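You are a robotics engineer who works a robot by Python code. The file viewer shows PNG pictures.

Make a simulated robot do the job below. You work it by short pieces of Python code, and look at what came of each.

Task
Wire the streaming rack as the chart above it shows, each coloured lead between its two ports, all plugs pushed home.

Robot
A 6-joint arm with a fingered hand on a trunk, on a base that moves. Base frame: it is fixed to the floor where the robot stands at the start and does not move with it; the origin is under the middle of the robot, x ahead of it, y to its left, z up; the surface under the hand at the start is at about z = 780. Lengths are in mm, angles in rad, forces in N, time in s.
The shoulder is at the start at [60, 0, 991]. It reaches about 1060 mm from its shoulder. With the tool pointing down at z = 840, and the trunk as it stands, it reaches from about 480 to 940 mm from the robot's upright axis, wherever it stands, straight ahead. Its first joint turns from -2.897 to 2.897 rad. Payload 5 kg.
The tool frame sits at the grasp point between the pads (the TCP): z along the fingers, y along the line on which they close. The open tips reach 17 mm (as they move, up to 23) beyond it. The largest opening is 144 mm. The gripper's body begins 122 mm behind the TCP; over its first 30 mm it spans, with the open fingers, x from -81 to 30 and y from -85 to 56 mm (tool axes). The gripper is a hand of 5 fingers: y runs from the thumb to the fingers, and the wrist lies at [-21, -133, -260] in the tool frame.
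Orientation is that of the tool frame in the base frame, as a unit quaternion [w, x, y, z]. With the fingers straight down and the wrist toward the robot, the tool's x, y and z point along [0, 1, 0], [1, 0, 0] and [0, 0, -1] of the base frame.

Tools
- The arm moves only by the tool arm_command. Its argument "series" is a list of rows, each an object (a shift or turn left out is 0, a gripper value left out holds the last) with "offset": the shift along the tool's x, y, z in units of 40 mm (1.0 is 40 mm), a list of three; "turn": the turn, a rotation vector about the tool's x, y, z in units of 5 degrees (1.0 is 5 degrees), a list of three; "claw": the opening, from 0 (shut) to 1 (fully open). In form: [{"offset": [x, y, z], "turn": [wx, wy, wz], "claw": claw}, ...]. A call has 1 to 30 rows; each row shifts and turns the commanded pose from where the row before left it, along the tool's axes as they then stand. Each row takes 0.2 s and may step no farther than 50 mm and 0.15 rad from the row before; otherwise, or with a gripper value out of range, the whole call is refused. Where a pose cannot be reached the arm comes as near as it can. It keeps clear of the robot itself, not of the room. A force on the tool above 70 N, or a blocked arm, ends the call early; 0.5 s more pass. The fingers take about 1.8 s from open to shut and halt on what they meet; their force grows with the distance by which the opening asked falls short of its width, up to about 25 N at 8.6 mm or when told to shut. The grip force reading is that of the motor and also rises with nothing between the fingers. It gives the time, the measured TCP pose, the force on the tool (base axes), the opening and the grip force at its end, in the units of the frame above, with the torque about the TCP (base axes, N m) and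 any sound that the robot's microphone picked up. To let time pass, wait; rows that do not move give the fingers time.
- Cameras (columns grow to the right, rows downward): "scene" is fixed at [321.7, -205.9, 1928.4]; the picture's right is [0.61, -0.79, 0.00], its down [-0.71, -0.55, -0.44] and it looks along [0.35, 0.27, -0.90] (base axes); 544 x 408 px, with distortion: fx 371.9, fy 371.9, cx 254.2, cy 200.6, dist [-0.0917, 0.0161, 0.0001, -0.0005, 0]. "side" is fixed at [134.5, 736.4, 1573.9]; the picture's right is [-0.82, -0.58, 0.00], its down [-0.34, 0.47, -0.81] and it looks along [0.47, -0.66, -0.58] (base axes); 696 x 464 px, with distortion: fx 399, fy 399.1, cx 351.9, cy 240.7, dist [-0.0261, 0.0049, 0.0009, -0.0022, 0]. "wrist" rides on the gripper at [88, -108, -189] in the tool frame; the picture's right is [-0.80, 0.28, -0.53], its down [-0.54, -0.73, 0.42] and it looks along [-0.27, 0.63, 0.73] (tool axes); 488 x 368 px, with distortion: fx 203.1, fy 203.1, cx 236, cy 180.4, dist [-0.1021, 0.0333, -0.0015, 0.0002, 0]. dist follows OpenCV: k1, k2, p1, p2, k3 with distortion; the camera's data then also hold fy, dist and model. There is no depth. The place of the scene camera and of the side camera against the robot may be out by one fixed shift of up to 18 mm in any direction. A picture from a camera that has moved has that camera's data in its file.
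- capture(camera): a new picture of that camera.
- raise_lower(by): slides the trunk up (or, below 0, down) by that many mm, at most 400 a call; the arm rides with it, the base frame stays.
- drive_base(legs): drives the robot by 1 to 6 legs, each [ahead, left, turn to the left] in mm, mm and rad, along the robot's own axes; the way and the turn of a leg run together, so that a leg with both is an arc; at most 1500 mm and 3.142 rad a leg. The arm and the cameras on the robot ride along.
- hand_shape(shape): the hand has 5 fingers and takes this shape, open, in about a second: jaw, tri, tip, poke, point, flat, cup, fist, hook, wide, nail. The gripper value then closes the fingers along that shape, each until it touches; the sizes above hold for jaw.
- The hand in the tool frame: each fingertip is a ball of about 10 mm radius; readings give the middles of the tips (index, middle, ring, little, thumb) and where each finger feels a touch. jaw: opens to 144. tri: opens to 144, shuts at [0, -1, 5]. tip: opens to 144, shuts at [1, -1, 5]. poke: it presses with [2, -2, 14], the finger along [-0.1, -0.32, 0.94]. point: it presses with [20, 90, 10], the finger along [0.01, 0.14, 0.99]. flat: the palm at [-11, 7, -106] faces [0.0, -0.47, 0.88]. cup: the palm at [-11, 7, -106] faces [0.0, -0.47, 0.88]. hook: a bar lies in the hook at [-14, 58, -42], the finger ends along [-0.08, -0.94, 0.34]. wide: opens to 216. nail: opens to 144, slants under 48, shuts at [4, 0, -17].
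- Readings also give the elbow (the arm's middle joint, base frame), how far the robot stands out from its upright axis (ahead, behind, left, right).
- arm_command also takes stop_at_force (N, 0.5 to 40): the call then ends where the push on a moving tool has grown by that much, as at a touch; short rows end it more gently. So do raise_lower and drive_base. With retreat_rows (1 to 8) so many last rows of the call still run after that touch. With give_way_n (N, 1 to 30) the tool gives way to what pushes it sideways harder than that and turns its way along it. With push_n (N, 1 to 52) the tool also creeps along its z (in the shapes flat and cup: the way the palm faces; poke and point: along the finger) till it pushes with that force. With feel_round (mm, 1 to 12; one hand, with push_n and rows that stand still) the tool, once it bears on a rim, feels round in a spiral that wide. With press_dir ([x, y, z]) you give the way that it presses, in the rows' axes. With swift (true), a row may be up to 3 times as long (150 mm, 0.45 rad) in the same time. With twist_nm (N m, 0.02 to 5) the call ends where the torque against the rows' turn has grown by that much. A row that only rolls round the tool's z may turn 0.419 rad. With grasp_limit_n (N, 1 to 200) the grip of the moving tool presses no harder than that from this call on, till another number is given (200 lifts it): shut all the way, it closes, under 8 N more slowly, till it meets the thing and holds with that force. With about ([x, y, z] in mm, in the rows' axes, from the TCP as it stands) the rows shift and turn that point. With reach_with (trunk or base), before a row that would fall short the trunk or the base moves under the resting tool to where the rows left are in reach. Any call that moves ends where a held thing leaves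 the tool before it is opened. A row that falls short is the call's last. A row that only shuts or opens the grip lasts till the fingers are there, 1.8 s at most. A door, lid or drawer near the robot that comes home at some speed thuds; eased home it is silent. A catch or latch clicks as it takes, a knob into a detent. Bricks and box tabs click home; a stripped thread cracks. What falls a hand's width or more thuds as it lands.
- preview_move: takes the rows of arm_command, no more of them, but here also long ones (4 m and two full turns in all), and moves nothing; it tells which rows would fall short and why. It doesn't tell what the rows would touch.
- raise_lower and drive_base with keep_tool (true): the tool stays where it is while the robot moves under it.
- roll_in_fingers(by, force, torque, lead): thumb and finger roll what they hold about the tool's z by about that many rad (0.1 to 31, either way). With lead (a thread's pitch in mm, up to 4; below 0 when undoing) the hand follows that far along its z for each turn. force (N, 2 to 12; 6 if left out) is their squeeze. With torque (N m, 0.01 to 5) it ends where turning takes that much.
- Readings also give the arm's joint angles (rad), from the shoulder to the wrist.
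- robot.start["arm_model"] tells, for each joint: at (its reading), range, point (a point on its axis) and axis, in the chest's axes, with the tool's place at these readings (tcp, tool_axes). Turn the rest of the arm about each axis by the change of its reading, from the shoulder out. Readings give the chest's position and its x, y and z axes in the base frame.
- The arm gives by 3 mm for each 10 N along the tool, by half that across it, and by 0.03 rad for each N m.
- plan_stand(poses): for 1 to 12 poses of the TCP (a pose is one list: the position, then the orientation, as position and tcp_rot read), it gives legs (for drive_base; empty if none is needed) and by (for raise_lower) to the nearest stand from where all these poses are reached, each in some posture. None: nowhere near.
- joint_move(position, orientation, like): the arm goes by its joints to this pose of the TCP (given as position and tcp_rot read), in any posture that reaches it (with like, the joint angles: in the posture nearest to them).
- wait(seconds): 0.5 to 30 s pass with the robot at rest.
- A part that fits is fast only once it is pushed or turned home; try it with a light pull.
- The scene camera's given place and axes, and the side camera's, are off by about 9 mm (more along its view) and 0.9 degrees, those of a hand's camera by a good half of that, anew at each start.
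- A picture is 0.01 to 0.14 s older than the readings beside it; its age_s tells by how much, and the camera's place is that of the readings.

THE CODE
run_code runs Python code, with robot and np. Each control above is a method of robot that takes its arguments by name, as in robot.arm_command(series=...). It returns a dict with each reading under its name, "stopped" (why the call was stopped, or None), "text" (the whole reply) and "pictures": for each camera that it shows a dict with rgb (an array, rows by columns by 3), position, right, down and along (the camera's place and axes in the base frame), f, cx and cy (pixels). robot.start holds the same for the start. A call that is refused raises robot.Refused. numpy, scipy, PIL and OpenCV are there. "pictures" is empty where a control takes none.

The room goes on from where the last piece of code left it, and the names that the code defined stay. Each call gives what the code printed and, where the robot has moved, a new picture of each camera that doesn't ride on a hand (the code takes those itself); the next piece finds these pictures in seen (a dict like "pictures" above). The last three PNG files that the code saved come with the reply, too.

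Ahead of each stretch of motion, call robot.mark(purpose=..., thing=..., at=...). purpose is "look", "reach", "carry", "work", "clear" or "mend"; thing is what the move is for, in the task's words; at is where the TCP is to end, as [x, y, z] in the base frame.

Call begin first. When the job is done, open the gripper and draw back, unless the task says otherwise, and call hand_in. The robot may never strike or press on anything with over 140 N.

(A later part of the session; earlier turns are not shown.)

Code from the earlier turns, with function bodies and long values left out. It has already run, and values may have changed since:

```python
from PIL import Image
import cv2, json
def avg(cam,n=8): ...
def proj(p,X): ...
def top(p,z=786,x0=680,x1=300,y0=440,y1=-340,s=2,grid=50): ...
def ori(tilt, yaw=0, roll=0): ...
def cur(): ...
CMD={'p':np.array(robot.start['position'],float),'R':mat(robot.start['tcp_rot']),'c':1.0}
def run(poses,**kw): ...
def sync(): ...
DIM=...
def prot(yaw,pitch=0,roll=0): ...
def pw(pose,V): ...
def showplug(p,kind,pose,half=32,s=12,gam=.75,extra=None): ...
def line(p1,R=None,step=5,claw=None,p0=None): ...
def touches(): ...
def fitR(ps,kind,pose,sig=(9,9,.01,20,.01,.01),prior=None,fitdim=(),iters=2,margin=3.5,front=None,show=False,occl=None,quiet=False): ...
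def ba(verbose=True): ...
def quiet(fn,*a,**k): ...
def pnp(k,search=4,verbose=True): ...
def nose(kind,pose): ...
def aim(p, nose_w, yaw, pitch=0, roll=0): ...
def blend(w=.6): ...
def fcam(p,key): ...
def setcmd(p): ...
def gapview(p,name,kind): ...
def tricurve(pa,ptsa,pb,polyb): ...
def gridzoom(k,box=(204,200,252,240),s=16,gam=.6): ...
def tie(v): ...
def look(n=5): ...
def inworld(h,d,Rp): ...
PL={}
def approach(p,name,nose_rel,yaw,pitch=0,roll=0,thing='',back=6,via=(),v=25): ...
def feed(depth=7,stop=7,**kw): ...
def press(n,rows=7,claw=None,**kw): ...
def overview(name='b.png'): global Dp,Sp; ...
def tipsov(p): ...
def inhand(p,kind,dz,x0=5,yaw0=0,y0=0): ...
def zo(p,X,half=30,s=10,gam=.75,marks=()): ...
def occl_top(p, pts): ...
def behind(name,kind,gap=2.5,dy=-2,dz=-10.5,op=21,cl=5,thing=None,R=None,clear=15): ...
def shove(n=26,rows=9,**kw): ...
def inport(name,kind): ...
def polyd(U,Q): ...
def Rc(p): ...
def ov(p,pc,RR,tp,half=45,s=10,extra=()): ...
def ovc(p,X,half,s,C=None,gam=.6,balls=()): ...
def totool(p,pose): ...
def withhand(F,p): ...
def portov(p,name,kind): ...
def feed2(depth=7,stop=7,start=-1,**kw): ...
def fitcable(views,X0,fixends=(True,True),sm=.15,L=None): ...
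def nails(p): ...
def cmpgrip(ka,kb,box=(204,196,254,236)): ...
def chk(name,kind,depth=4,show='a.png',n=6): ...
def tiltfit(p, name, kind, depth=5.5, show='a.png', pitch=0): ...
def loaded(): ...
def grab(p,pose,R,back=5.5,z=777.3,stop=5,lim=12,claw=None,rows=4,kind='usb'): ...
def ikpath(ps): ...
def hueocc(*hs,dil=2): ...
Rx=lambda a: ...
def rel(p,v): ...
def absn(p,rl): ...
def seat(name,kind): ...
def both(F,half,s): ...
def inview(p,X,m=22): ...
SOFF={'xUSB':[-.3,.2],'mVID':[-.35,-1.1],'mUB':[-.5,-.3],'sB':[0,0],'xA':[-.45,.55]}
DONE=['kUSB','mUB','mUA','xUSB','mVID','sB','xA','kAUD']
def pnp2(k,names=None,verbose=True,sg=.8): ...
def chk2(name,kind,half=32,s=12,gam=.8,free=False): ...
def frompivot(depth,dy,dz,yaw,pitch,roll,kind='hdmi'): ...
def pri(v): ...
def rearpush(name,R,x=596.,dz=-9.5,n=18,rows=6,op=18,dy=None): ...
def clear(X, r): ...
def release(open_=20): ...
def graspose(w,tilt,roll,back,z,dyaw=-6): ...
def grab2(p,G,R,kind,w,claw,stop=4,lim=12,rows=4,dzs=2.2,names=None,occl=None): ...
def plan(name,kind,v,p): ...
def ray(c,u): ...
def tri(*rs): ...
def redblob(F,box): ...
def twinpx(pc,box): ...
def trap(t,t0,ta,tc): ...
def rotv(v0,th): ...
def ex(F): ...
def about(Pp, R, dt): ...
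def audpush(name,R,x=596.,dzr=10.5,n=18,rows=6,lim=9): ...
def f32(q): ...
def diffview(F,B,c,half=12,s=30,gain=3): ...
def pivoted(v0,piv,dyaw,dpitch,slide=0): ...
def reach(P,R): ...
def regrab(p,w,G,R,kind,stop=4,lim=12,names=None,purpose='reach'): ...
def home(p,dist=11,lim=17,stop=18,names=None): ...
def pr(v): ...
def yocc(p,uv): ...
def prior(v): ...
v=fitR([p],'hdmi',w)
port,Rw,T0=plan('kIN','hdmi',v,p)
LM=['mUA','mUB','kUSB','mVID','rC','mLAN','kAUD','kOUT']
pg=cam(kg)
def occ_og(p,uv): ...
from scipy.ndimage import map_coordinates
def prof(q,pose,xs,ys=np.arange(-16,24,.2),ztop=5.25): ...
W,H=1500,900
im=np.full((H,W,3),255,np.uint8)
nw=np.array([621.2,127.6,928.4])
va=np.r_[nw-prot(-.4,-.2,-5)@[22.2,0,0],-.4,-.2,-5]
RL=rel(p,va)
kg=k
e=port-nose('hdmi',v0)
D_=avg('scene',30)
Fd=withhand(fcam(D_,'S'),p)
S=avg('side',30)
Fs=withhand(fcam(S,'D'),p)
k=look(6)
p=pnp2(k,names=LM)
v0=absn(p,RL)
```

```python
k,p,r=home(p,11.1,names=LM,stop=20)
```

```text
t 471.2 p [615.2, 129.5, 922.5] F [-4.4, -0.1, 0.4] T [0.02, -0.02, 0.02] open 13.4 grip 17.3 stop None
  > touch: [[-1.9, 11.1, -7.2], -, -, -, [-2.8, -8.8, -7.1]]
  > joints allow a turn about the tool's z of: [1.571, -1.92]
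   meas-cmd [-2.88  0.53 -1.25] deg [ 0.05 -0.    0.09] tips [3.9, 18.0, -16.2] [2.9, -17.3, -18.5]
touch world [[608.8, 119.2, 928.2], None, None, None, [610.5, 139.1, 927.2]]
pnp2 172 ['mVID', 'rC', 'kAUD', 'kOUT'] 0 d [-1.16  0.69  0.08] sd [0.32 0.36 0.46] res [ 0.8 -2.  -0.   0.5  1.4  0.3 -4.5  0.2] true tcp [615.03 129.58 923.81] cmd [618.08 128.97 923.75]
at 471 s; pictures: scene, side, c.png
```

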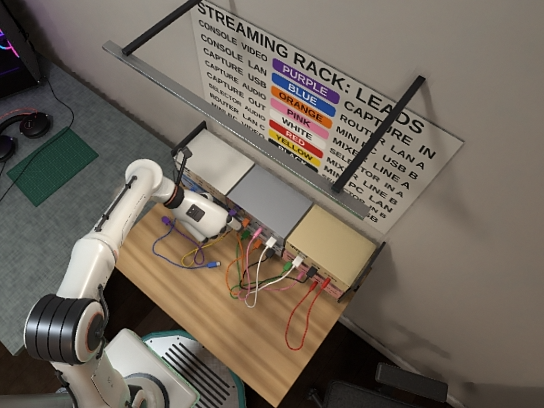

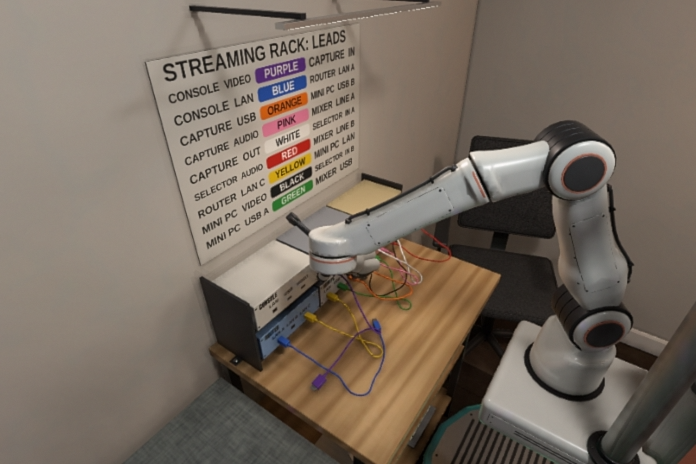

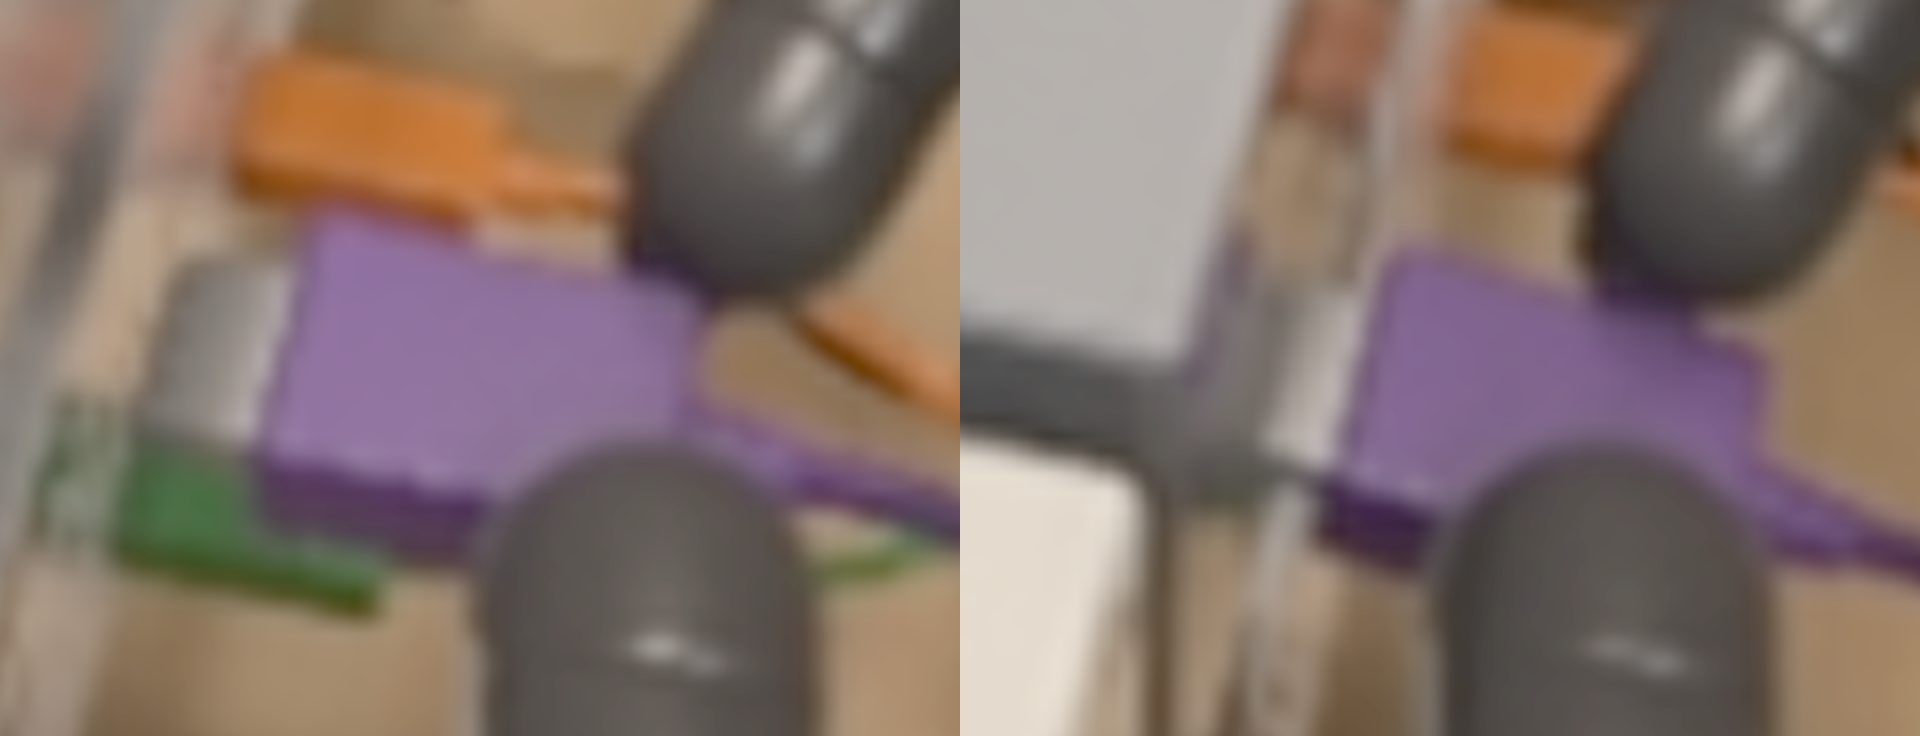

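```python
def pr(v):
    n=pw(v,np.array([[22.2-1.5,0,0]]))[0]-port; return [n[1]/.05,n[2]/.05]
def fitpiv(qs,kind,init,sig=(3,.4,.4,4,8,3),margin=2.5,occl=None):
    # pose given about the nose tip, which stays on the port's axis
    best=fitR(qs,kind,frompivot(*init,kind),sig=(6,6,6,sig[3],sig[4],sig[5]),prior=lambda v:np.repeat((nose(kind,v)-port)[1:]/.6,25),margin=margin,occl=occl)
    print(' nose',nose(kind,best)-port,'rear',pw(best,np.array([[-DIM[kind]['L']/2,0,0]]))[0]); return best
D_=avg('scene',30); Fd=withhand(fcam(D_,'S'),p)
vs=fitpiv([p],'hdmi',(3,0,0,0,7,-1),occl=occ_og)
vs=fitpiv([p,Fd],'hdmi',(3,0,0,0,7,-1),occl=occ_og)
Image.fromarray(np.vstack([showplug(p,'hdmi',vs,half=32,s=11,extra=portov(p,'kIN','hdmi')),showplug(Fd,'hdmi',vs,half=16,s=22,extra=portov(Fd,'kIN','hdmi'))])).save('a.png')
```

```text
hdmi pose [616.32 128.23 926.16   1.53   9.81  -1.97] sd [0.05 0.11 0.17 0.29 0.43 0.54] rms 1.27 {}
 nose [ 3.04  0.01 -0.02] rear [602.92 127.88 923.85]
hdmi pose [616.48 127.36 924.91   3.68  12.86  -3.71] sd [0.04 0.07 0.11 0.2  0.29 0.6 ] rms 1.34 {}
 nose [ 2.93 -0.06 -0.11] rear [603.25 126.51 921.89]
at 471 s; pictures: a.png
```

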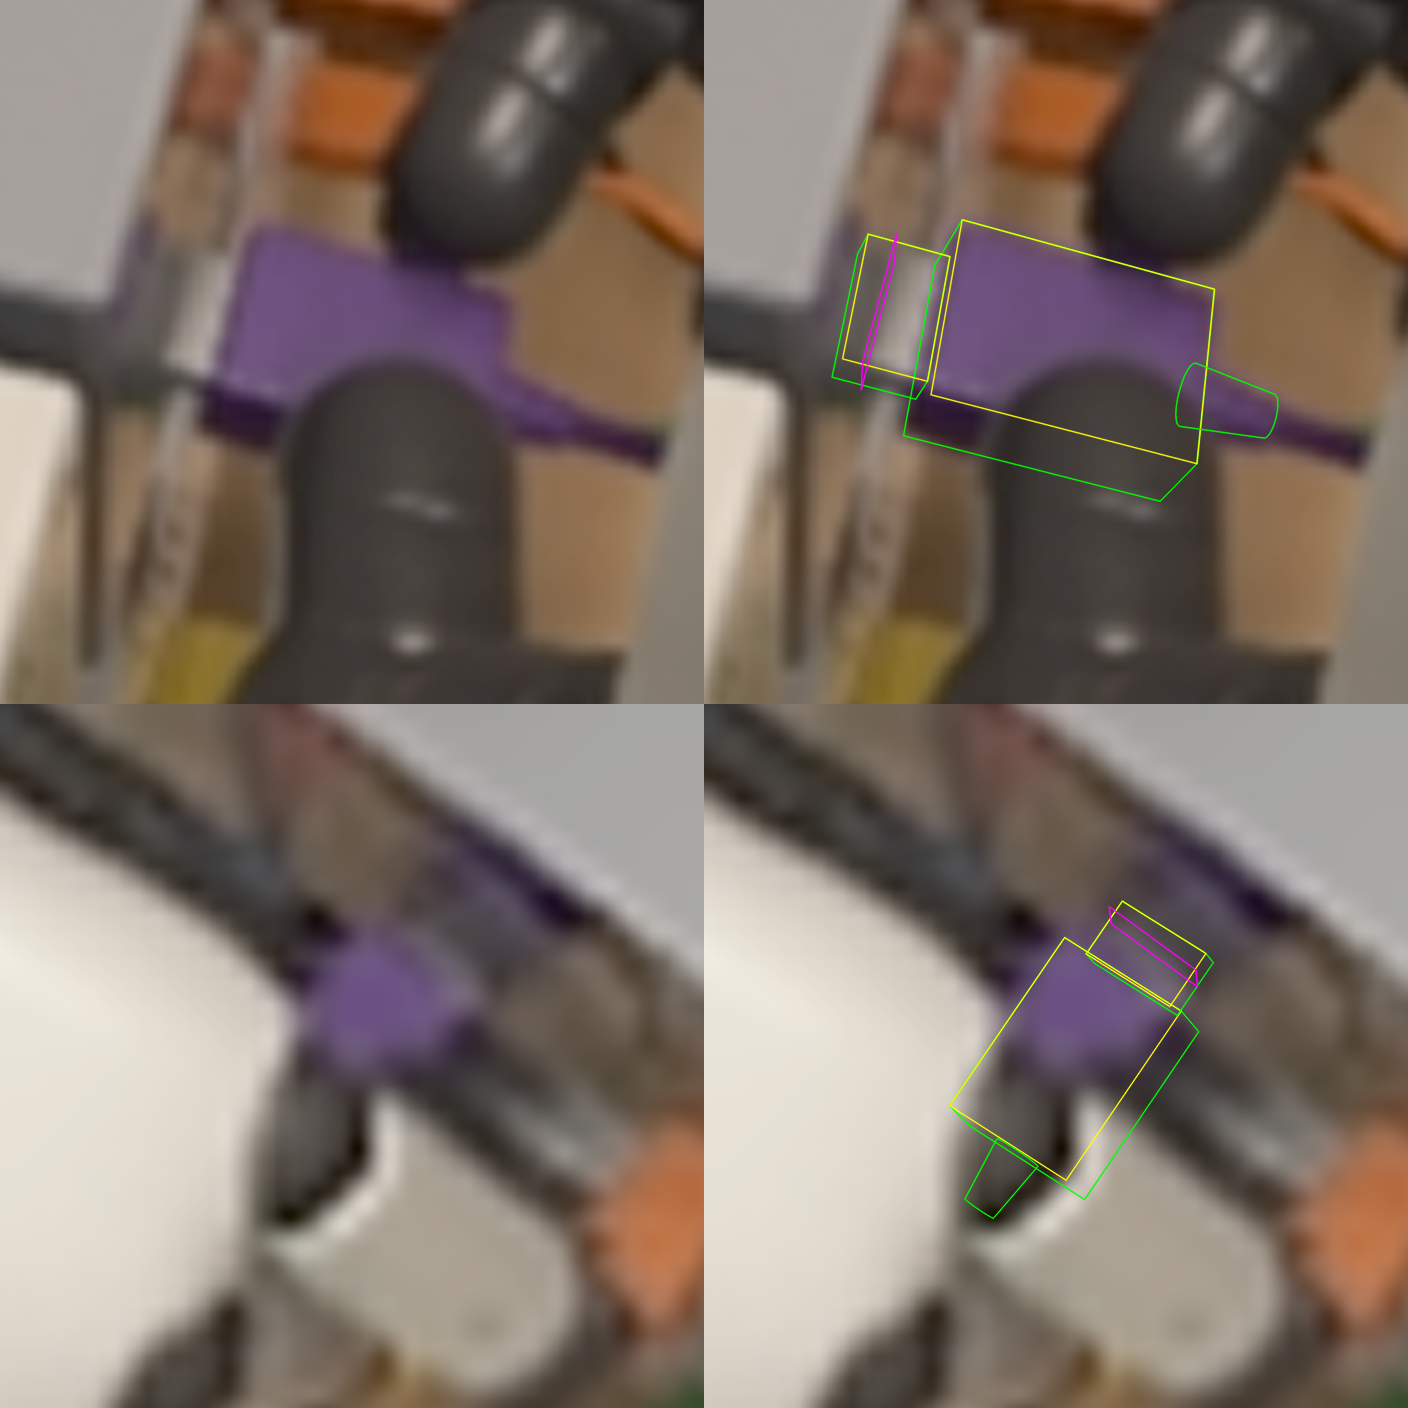

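```python
setcmd(p); P0=CMD['p'].copy(); R0=CMD['R'].copy(); CMD['p']=P0+[1.6,0,0]
robot.mark(purpose='mend',thing=PL['thing'],at=[604.5,129.,920.])
R1=Rx(-6)@R0
ps=[(P0+[.6,0,0],R0,None),(P0+[.6,0,0],R0,20/140)]
ps+=line(np.array([605.,128.4,921.5]),R1,step=4,p0=ps[-1][0])
r=run(ps,grasp_limit_n=12); touches()
k=look(8); p=pnp2(k,names=LM); D_=avg('scene',30); Fd=withhand(fcam(D_,'S'),p)
vs=fitpiv([p],'hdmi',(3,0,0,0,8,-1),occl=occ_og)
vs2=fitpiv([p,Fd],'hdmi',(3,0,0,0,8,-1),occl=occ_og)
Image.fromarray(np.vstack([showplug(p,'hdmi',vs,half=32,s=11,extra=portov(p,'kIN','hdmi')),showplug(Fd,'hdmi',vs,half=16,s=22,extra=portov(Fd,'kIN','hdmi'))])).save('a.png')
```

```text
t 473.5 p [605.5, 128.1, 921.4] F [-0.4, -0.1, -0.5] T [-0.01, 0.03, 0.01] open 20.9 grip 0.0 stop None
  > joints allow a turn about the tool's z of: [1.396, -2.094]
   meas-cmd [ 0.5 -0.3 -0.1] deg [ 0.34 -0.21 -0.24] tips [4.7, 20.9, -14.6] [2.5, -21.6, -17.9]
pnp2 173 ['mUB', 'kUSB', 'rC', 'kAUD', 'kOUT'] 1 d [-0.05 -1.13 -0.38] sd [0.23 0.59 0.56] res [-2.3  4.  -1.2  1.1  1.5  2.8  0.3 -0.6 -0.5 -0.6  0.4 -2.9] true tcp [606.47 127.01 921.19] cmd [605.  128.4 921.5]
hdmi pose [617.28 128.28 926.24   1.89   9.19   1.03] sd [0.05 0.11 0.15 0.27 0.37 0.28] rms 1.07 {}
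 nose [ 4.03  0.19 -0.18] rear [603.86 127.83 924.07]
hdmi pose [617.24 128.49 926.53   1.74   8.92   1.09] sd [0.05 0.08 0.1  0.22 0.3  0.27] rms 1.12 {}
 nose [4.01 0.35 0.01] rear [603.81 128.09 924.42]
at 473 s; pictures: scene, side, a.png
```

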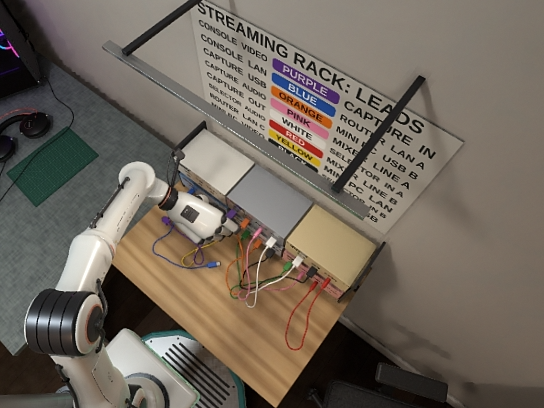

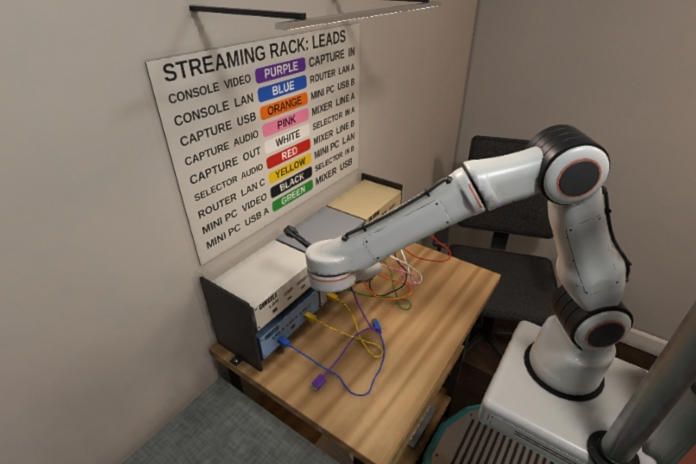

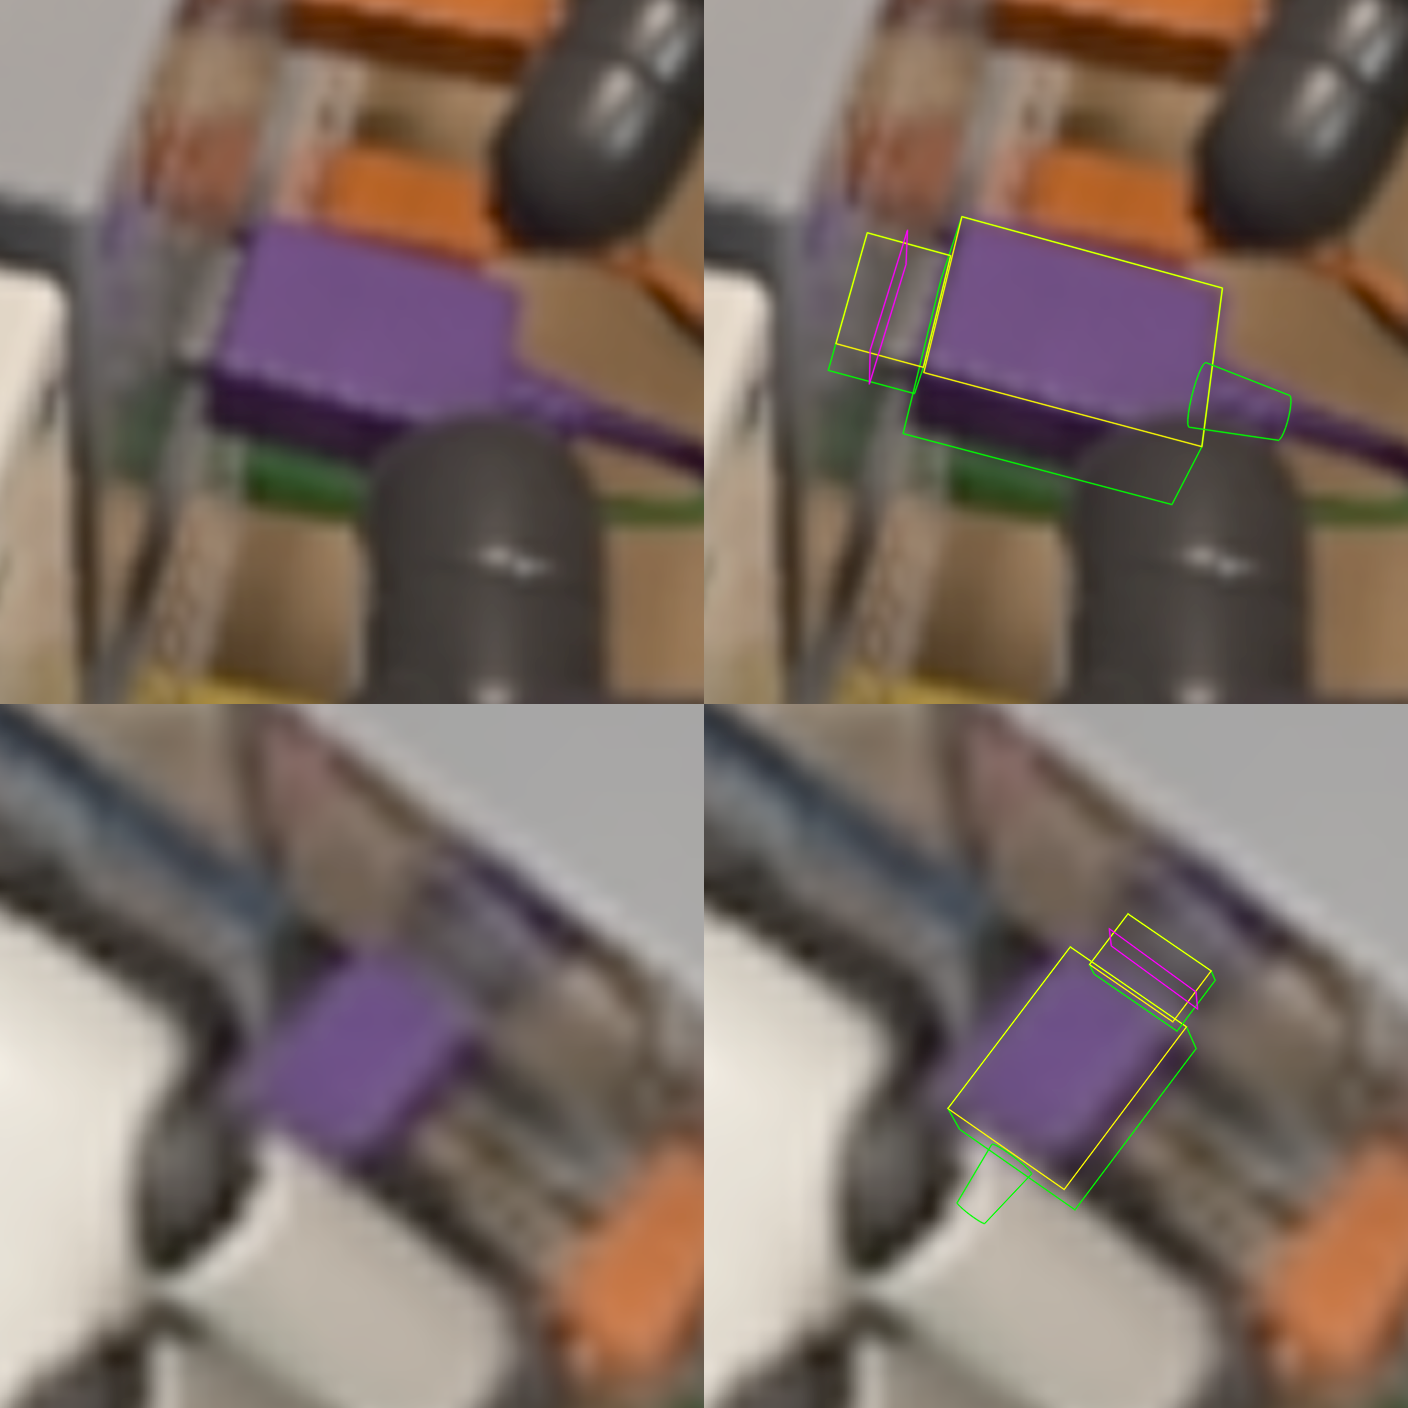

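```python
setcmd(p); R1=Rx(-8)@ori(28,-6)
G=np.array([604.2,129.1-(R1@[3,-.6,-7])[1],918.0]); print(G)
r=run(line(G,R1,step=3),stop_at_force=4); touches()
if r['stopped']: sync()
G=CMD['p'].copy()
r=run([(G,R1,0.)]*3,grasp_limit_n=10); touches()
k=look(6); p=pnp2(k,names=LM); vs=fitpiv([p],'hdmi',(4,0,0,0,7,0),occl=occ_og)
Image.fromarray(showplug(p,'hdmi',vs,half=32,s=11,extra=portov(p,'kIN','hdmi'))).save('a.png')
```

```text
[604.2  127.39 918.  ]
t 474.2 p [604.7, 130.2, 917.3] F [-0.3, -0.6, 0.9] T [0.01, 0.02, 0.04] open 20.9 grip 0.0 stop None
  > joints allow a turn about the tool's z of: [1.396, -2.094]
   meas-cmd [ 0.5   2.81 -0.7 ] deg [-0.01  0.27 -0.29] tips [4.7, 20.9, -14.6] [2.5, -21.6, -17.9]
t 475.7 p [603.3, 127.9, 918.1] F [-2.3, 0.9, 0.6] T [0.01, -0.01, -0.01] open 13.2 grip 10.3 stop None
  > mean force: [-1.3, 0.05, 0.17]
  > touch: [[6.7, 10.3, -11.8], -, -, -, [3.0, -10.9, -9.7]]
  > joints allow a turn about the tool's z of: [1.396, -2.094]
   meas-cmd [-0.9   0.51  0.1 ] deg [ 0.13  0.26 -0.37] tips [4.4, 16.3, -16.3] [3.5, -18.3, -17.6]
touch world [[602.6, 119.6, 932.9], None, None, None, [602.7, 140.2, 926.5]]
pnp2 174 ['mUB', 'kUSB', 'mVID', 'rC', 'mLAN', 'kAUD', 'kOUT'] 0 d [0.34 1.06 0.43] sd [0.25 0.33 0.49] res [-0.   0.8 -3.6 -0.5  0.6  1.1  0.6  0.2  3.1  1.2 -0.3 -1.1 -2.2 -1.2] true tcp [602.94 128.55 918.16] cmd [604.2  127.39 918.  ]
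hdmi pose [616.45 130.14 927.95  -2.08   4.63   2.29] sd [0.07 0.14 0.18 0.35 0.48 0.28] rms 1.08 {}
 nose [ 3.42  0.53 -0.22] rear [602.91 130.63 926.85]
at 476 s; pictures: scene, side, a.png
```

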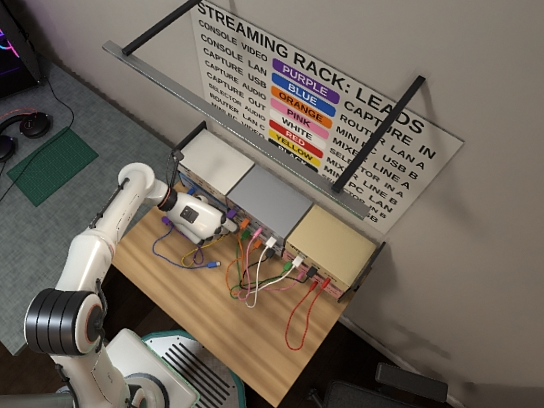

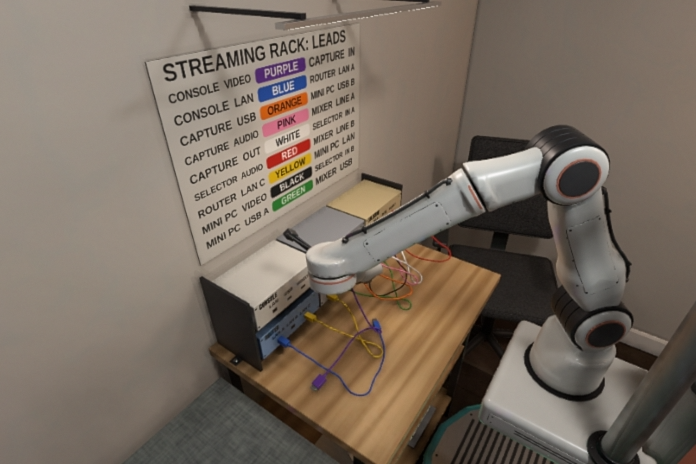

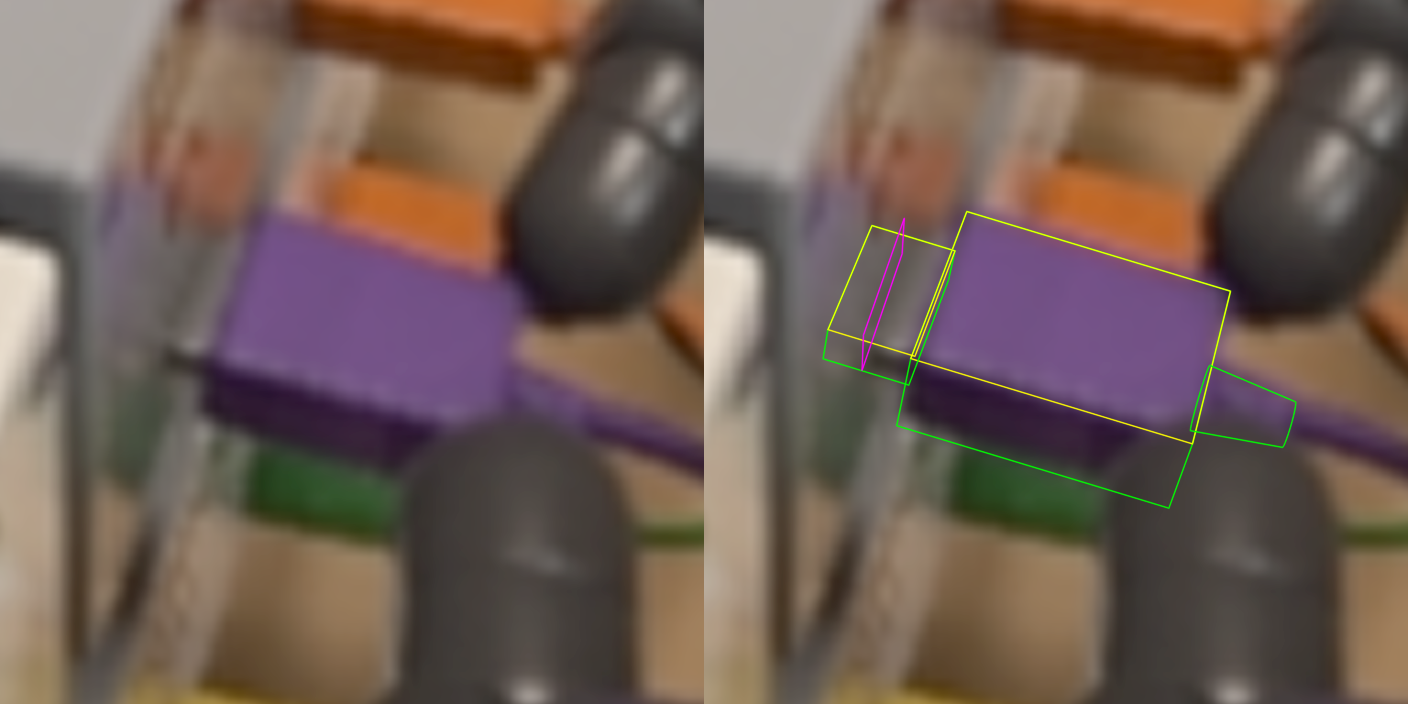

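```python
setcmd(p); P0=CMD['p'].copy(); Rw=CMD['R'].copy(); P1=P0+[0,-1.3,2.6]
robot.mark(purpose='work',thing=PL['thing'],at=[float(x) for x in P1+[5.5,0,0]])
r=run([(P0+[0,-.7,1.3],Rw,0.),(P1,Rw,None)]+[(P1+[d,0,0],Rw,None) for d in np.arange(1.5,10.6,1.5)],grasp_limit_n=17,stop_at_force=20); touches()
k=look(6); p=pnp2(k,names=LM); cmpgrip(174,k,box=(200,190,260,236))
```

```text
t 477.9 p [608.2, 126.1, 920.8] F [-16.5, -1.7, 2.9] T [0.06, -0.19, -0.13] open 11.8 grip 16.7 stop None
  > touch: [[6.0, 11.3, -8.8], -, -, -, [1.6, -10.1, -8.0]]
  > joints allow a turn about the tool's z of: [1.396, -2.094]
  > heard: snap
   meas-cmd [-5.24 -1.15  0.04] deg [-0.11 -0.   -0.24] tips [4.2, 15.8, -14.0] [0.6, -16.7, -17.8]
touch world [[608.2, 116.3, 932.9], None, None, None, [607.1, 137.4, 927.1]]
pnp2 175 ['kUSB', 'rC', 'mLAN', 'kAUD', 'kOUT'] 0 d [ 0.6  -0.01  0.73] sd [0.22 0.31 0.51] res [ 0.   0.3 -0.  -0.2  3.5  2.6 -0.5 -1.3 -1.7 -0.9] true tcp [607.67 126.58 921.01] cmd [613.44 127.25 920.76]
at 478 s; pictures: scene, side, c.png
```

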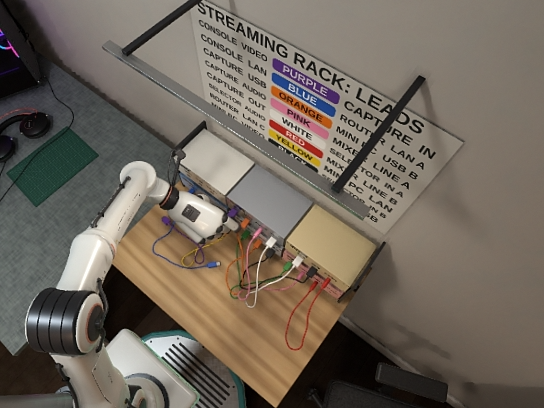

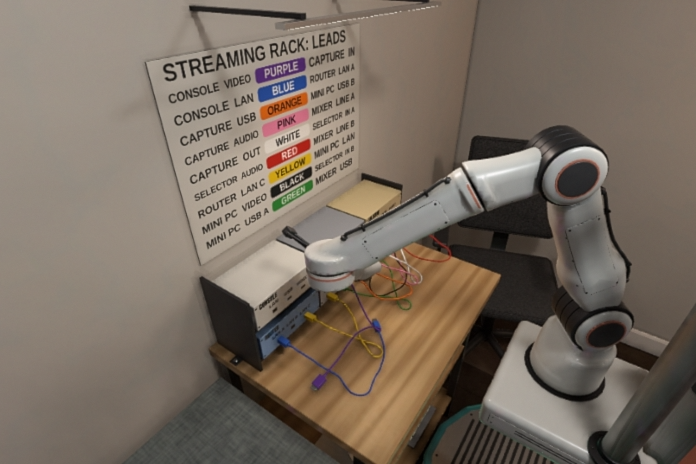

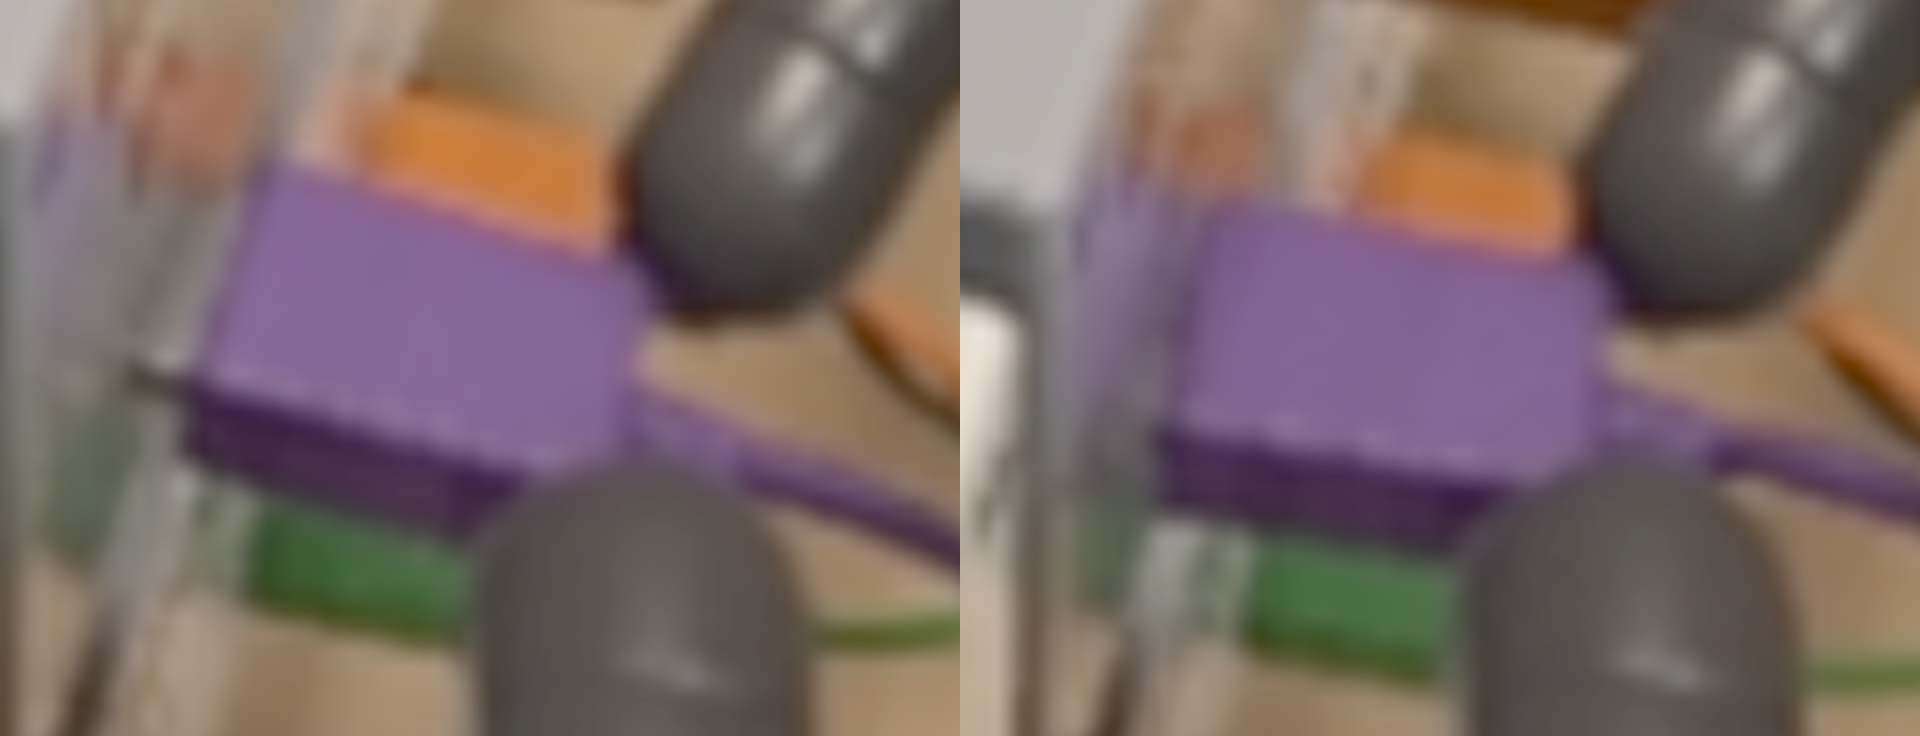

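```python
DONE.append('kIN'); SOFF['kIN']=[-.4,0]
Sp=fcam(avg('scene',8),'S'); Dp=fcam(avg('side',8),'D')
Image.fromarray(np.hstack([top(q,z=787,x0=650,x1=370,y0=410,y1=60,s=2.5,grid=20) for q in (Sp,Dp)])).save('b.png')
Image.fromarray(cv2.resize(p['rgb'],None,fx=2.5,fy=2.5,interpolation=cv2.INTER_CUBIC)).save('c.png')
wp=fitR([Dp],'hdmi',[515,338,786.9,70,0,0]); wp=fitR([Dp],'hdmi',wp); Image.fromarray(showplug(Dp,'hdmi',wp,half=16,s=20)).save('a.png')
```

```text
hdmi pose [508.23 328.32 786.9   91.19  -0.     0.  ] sd [0.07 0.1  0.01 0.29 0.01 0.01] rms 0.77 {}
hdmi pose [508.24 328.31 786.9   91.14  -0.     0.  ] sd [0.07 0.1  0.01 0.28 0.01 0.01] rms 0.77 {}
at 478 s; pictures: b.png, c.png, a.png
```

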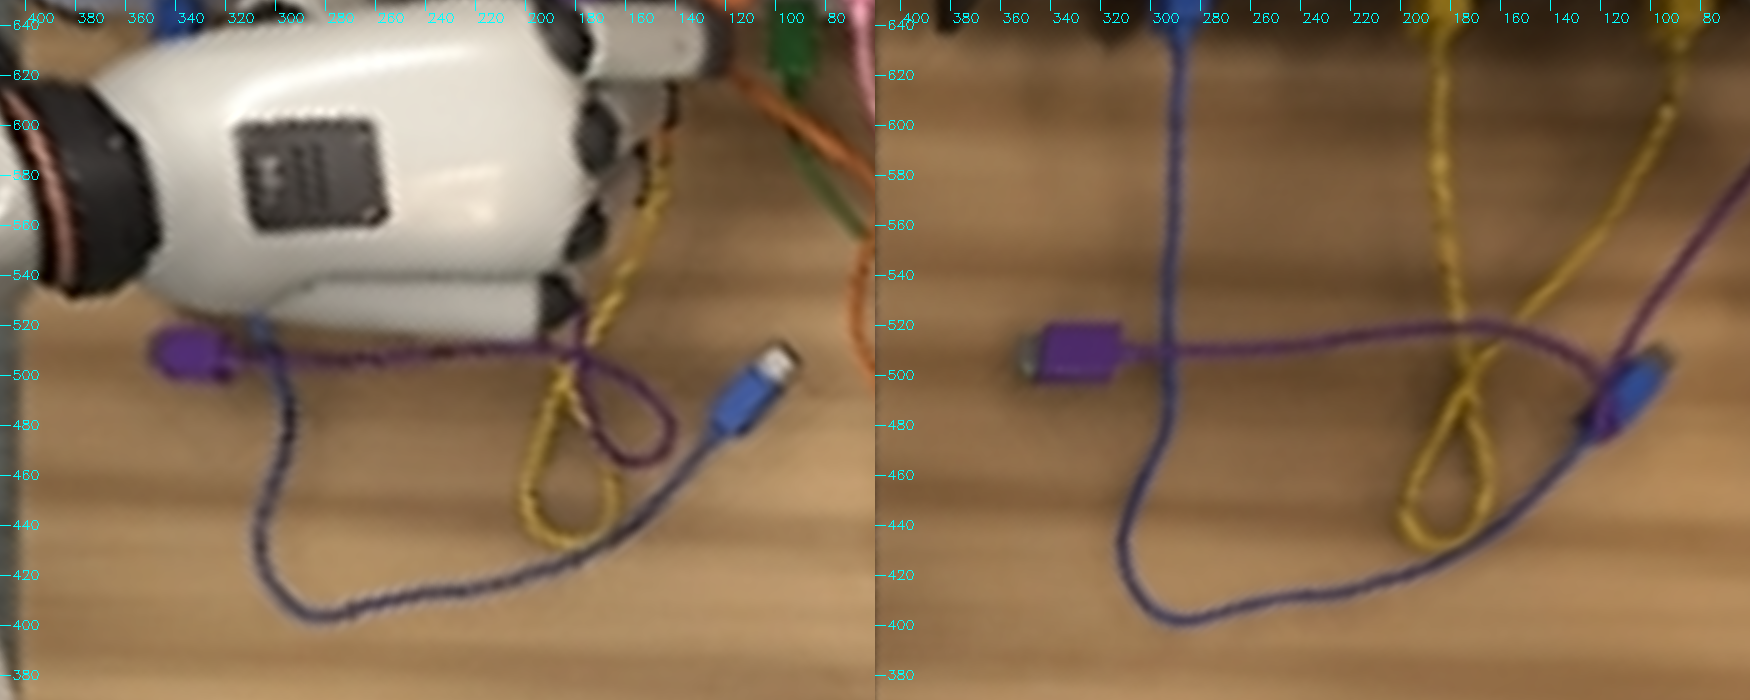

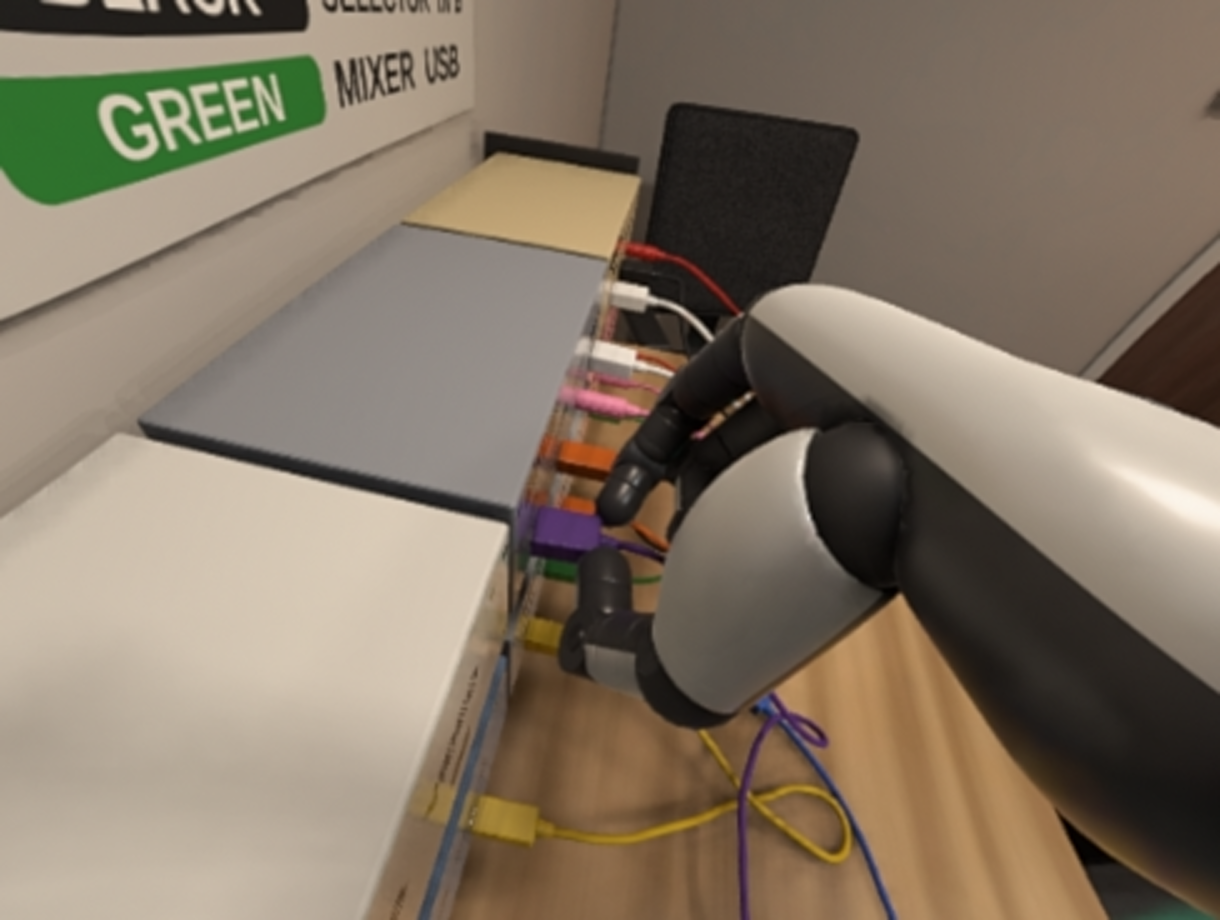

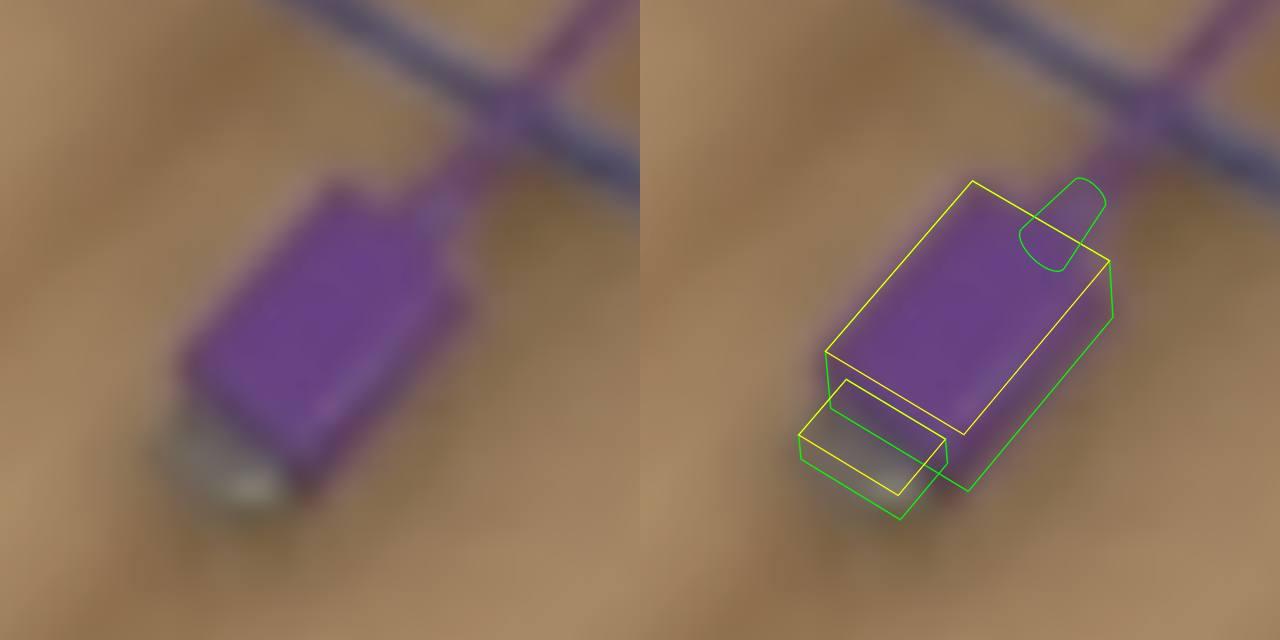

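```python
print(cur())
print(PL, CMD)
print(DONE)
```

```text
(array([608.2, 126.1, 920.8]), array([[ 0.88, -0.11,  0.46],
       [-0.03, -0.98, -0.17],
       [ 0.47,  0.14, -0.87]]))
{'T0': array([604.32, 128.75, 923.01]), 'Rw': array([[ 0.88, -0.12,  0.47],
       [-0.1 , -0.99, -0.08],
       [ 0.47,  0.02, -0.88]]), 'name': 'kIN', 'nt': array([30.41, -3.32,  8.12]), 'thing': 'purple lead, first plug'} {'p': array([613.44, 127.25, 920.76]), 'R': array([[ 0.88, -0.11,  0.46],
       [-0.03, -0.98, -0.17],
       [ 0.47,  0.14, -0.87]]), 'c': 0.0}
['kUSB', 'mUB', 'mUA', 'xUSB', 'mVID', 'sB', 'xA', 'kAUD', 'sA', 'kOUT', 'xB', 'sAUD', 'rC', 'mLAN', 'rA', 'kIN']
at 478 s; pictures: none, as the robot has not moved
```

```python
overview('b.png')
Image.fromarray(np.array(Image.fromarray(Dp['rgb']).resize((1392,928),Image.LANCZOS))).save('a.png')
Image.fromarray(np.array(Image.fromarray(p['rgb']).resize((1464,1104),Image.LANCZOS))).save('c.png')
```

```text
at 478 s; pictures: b.png, a.png, c.png
```

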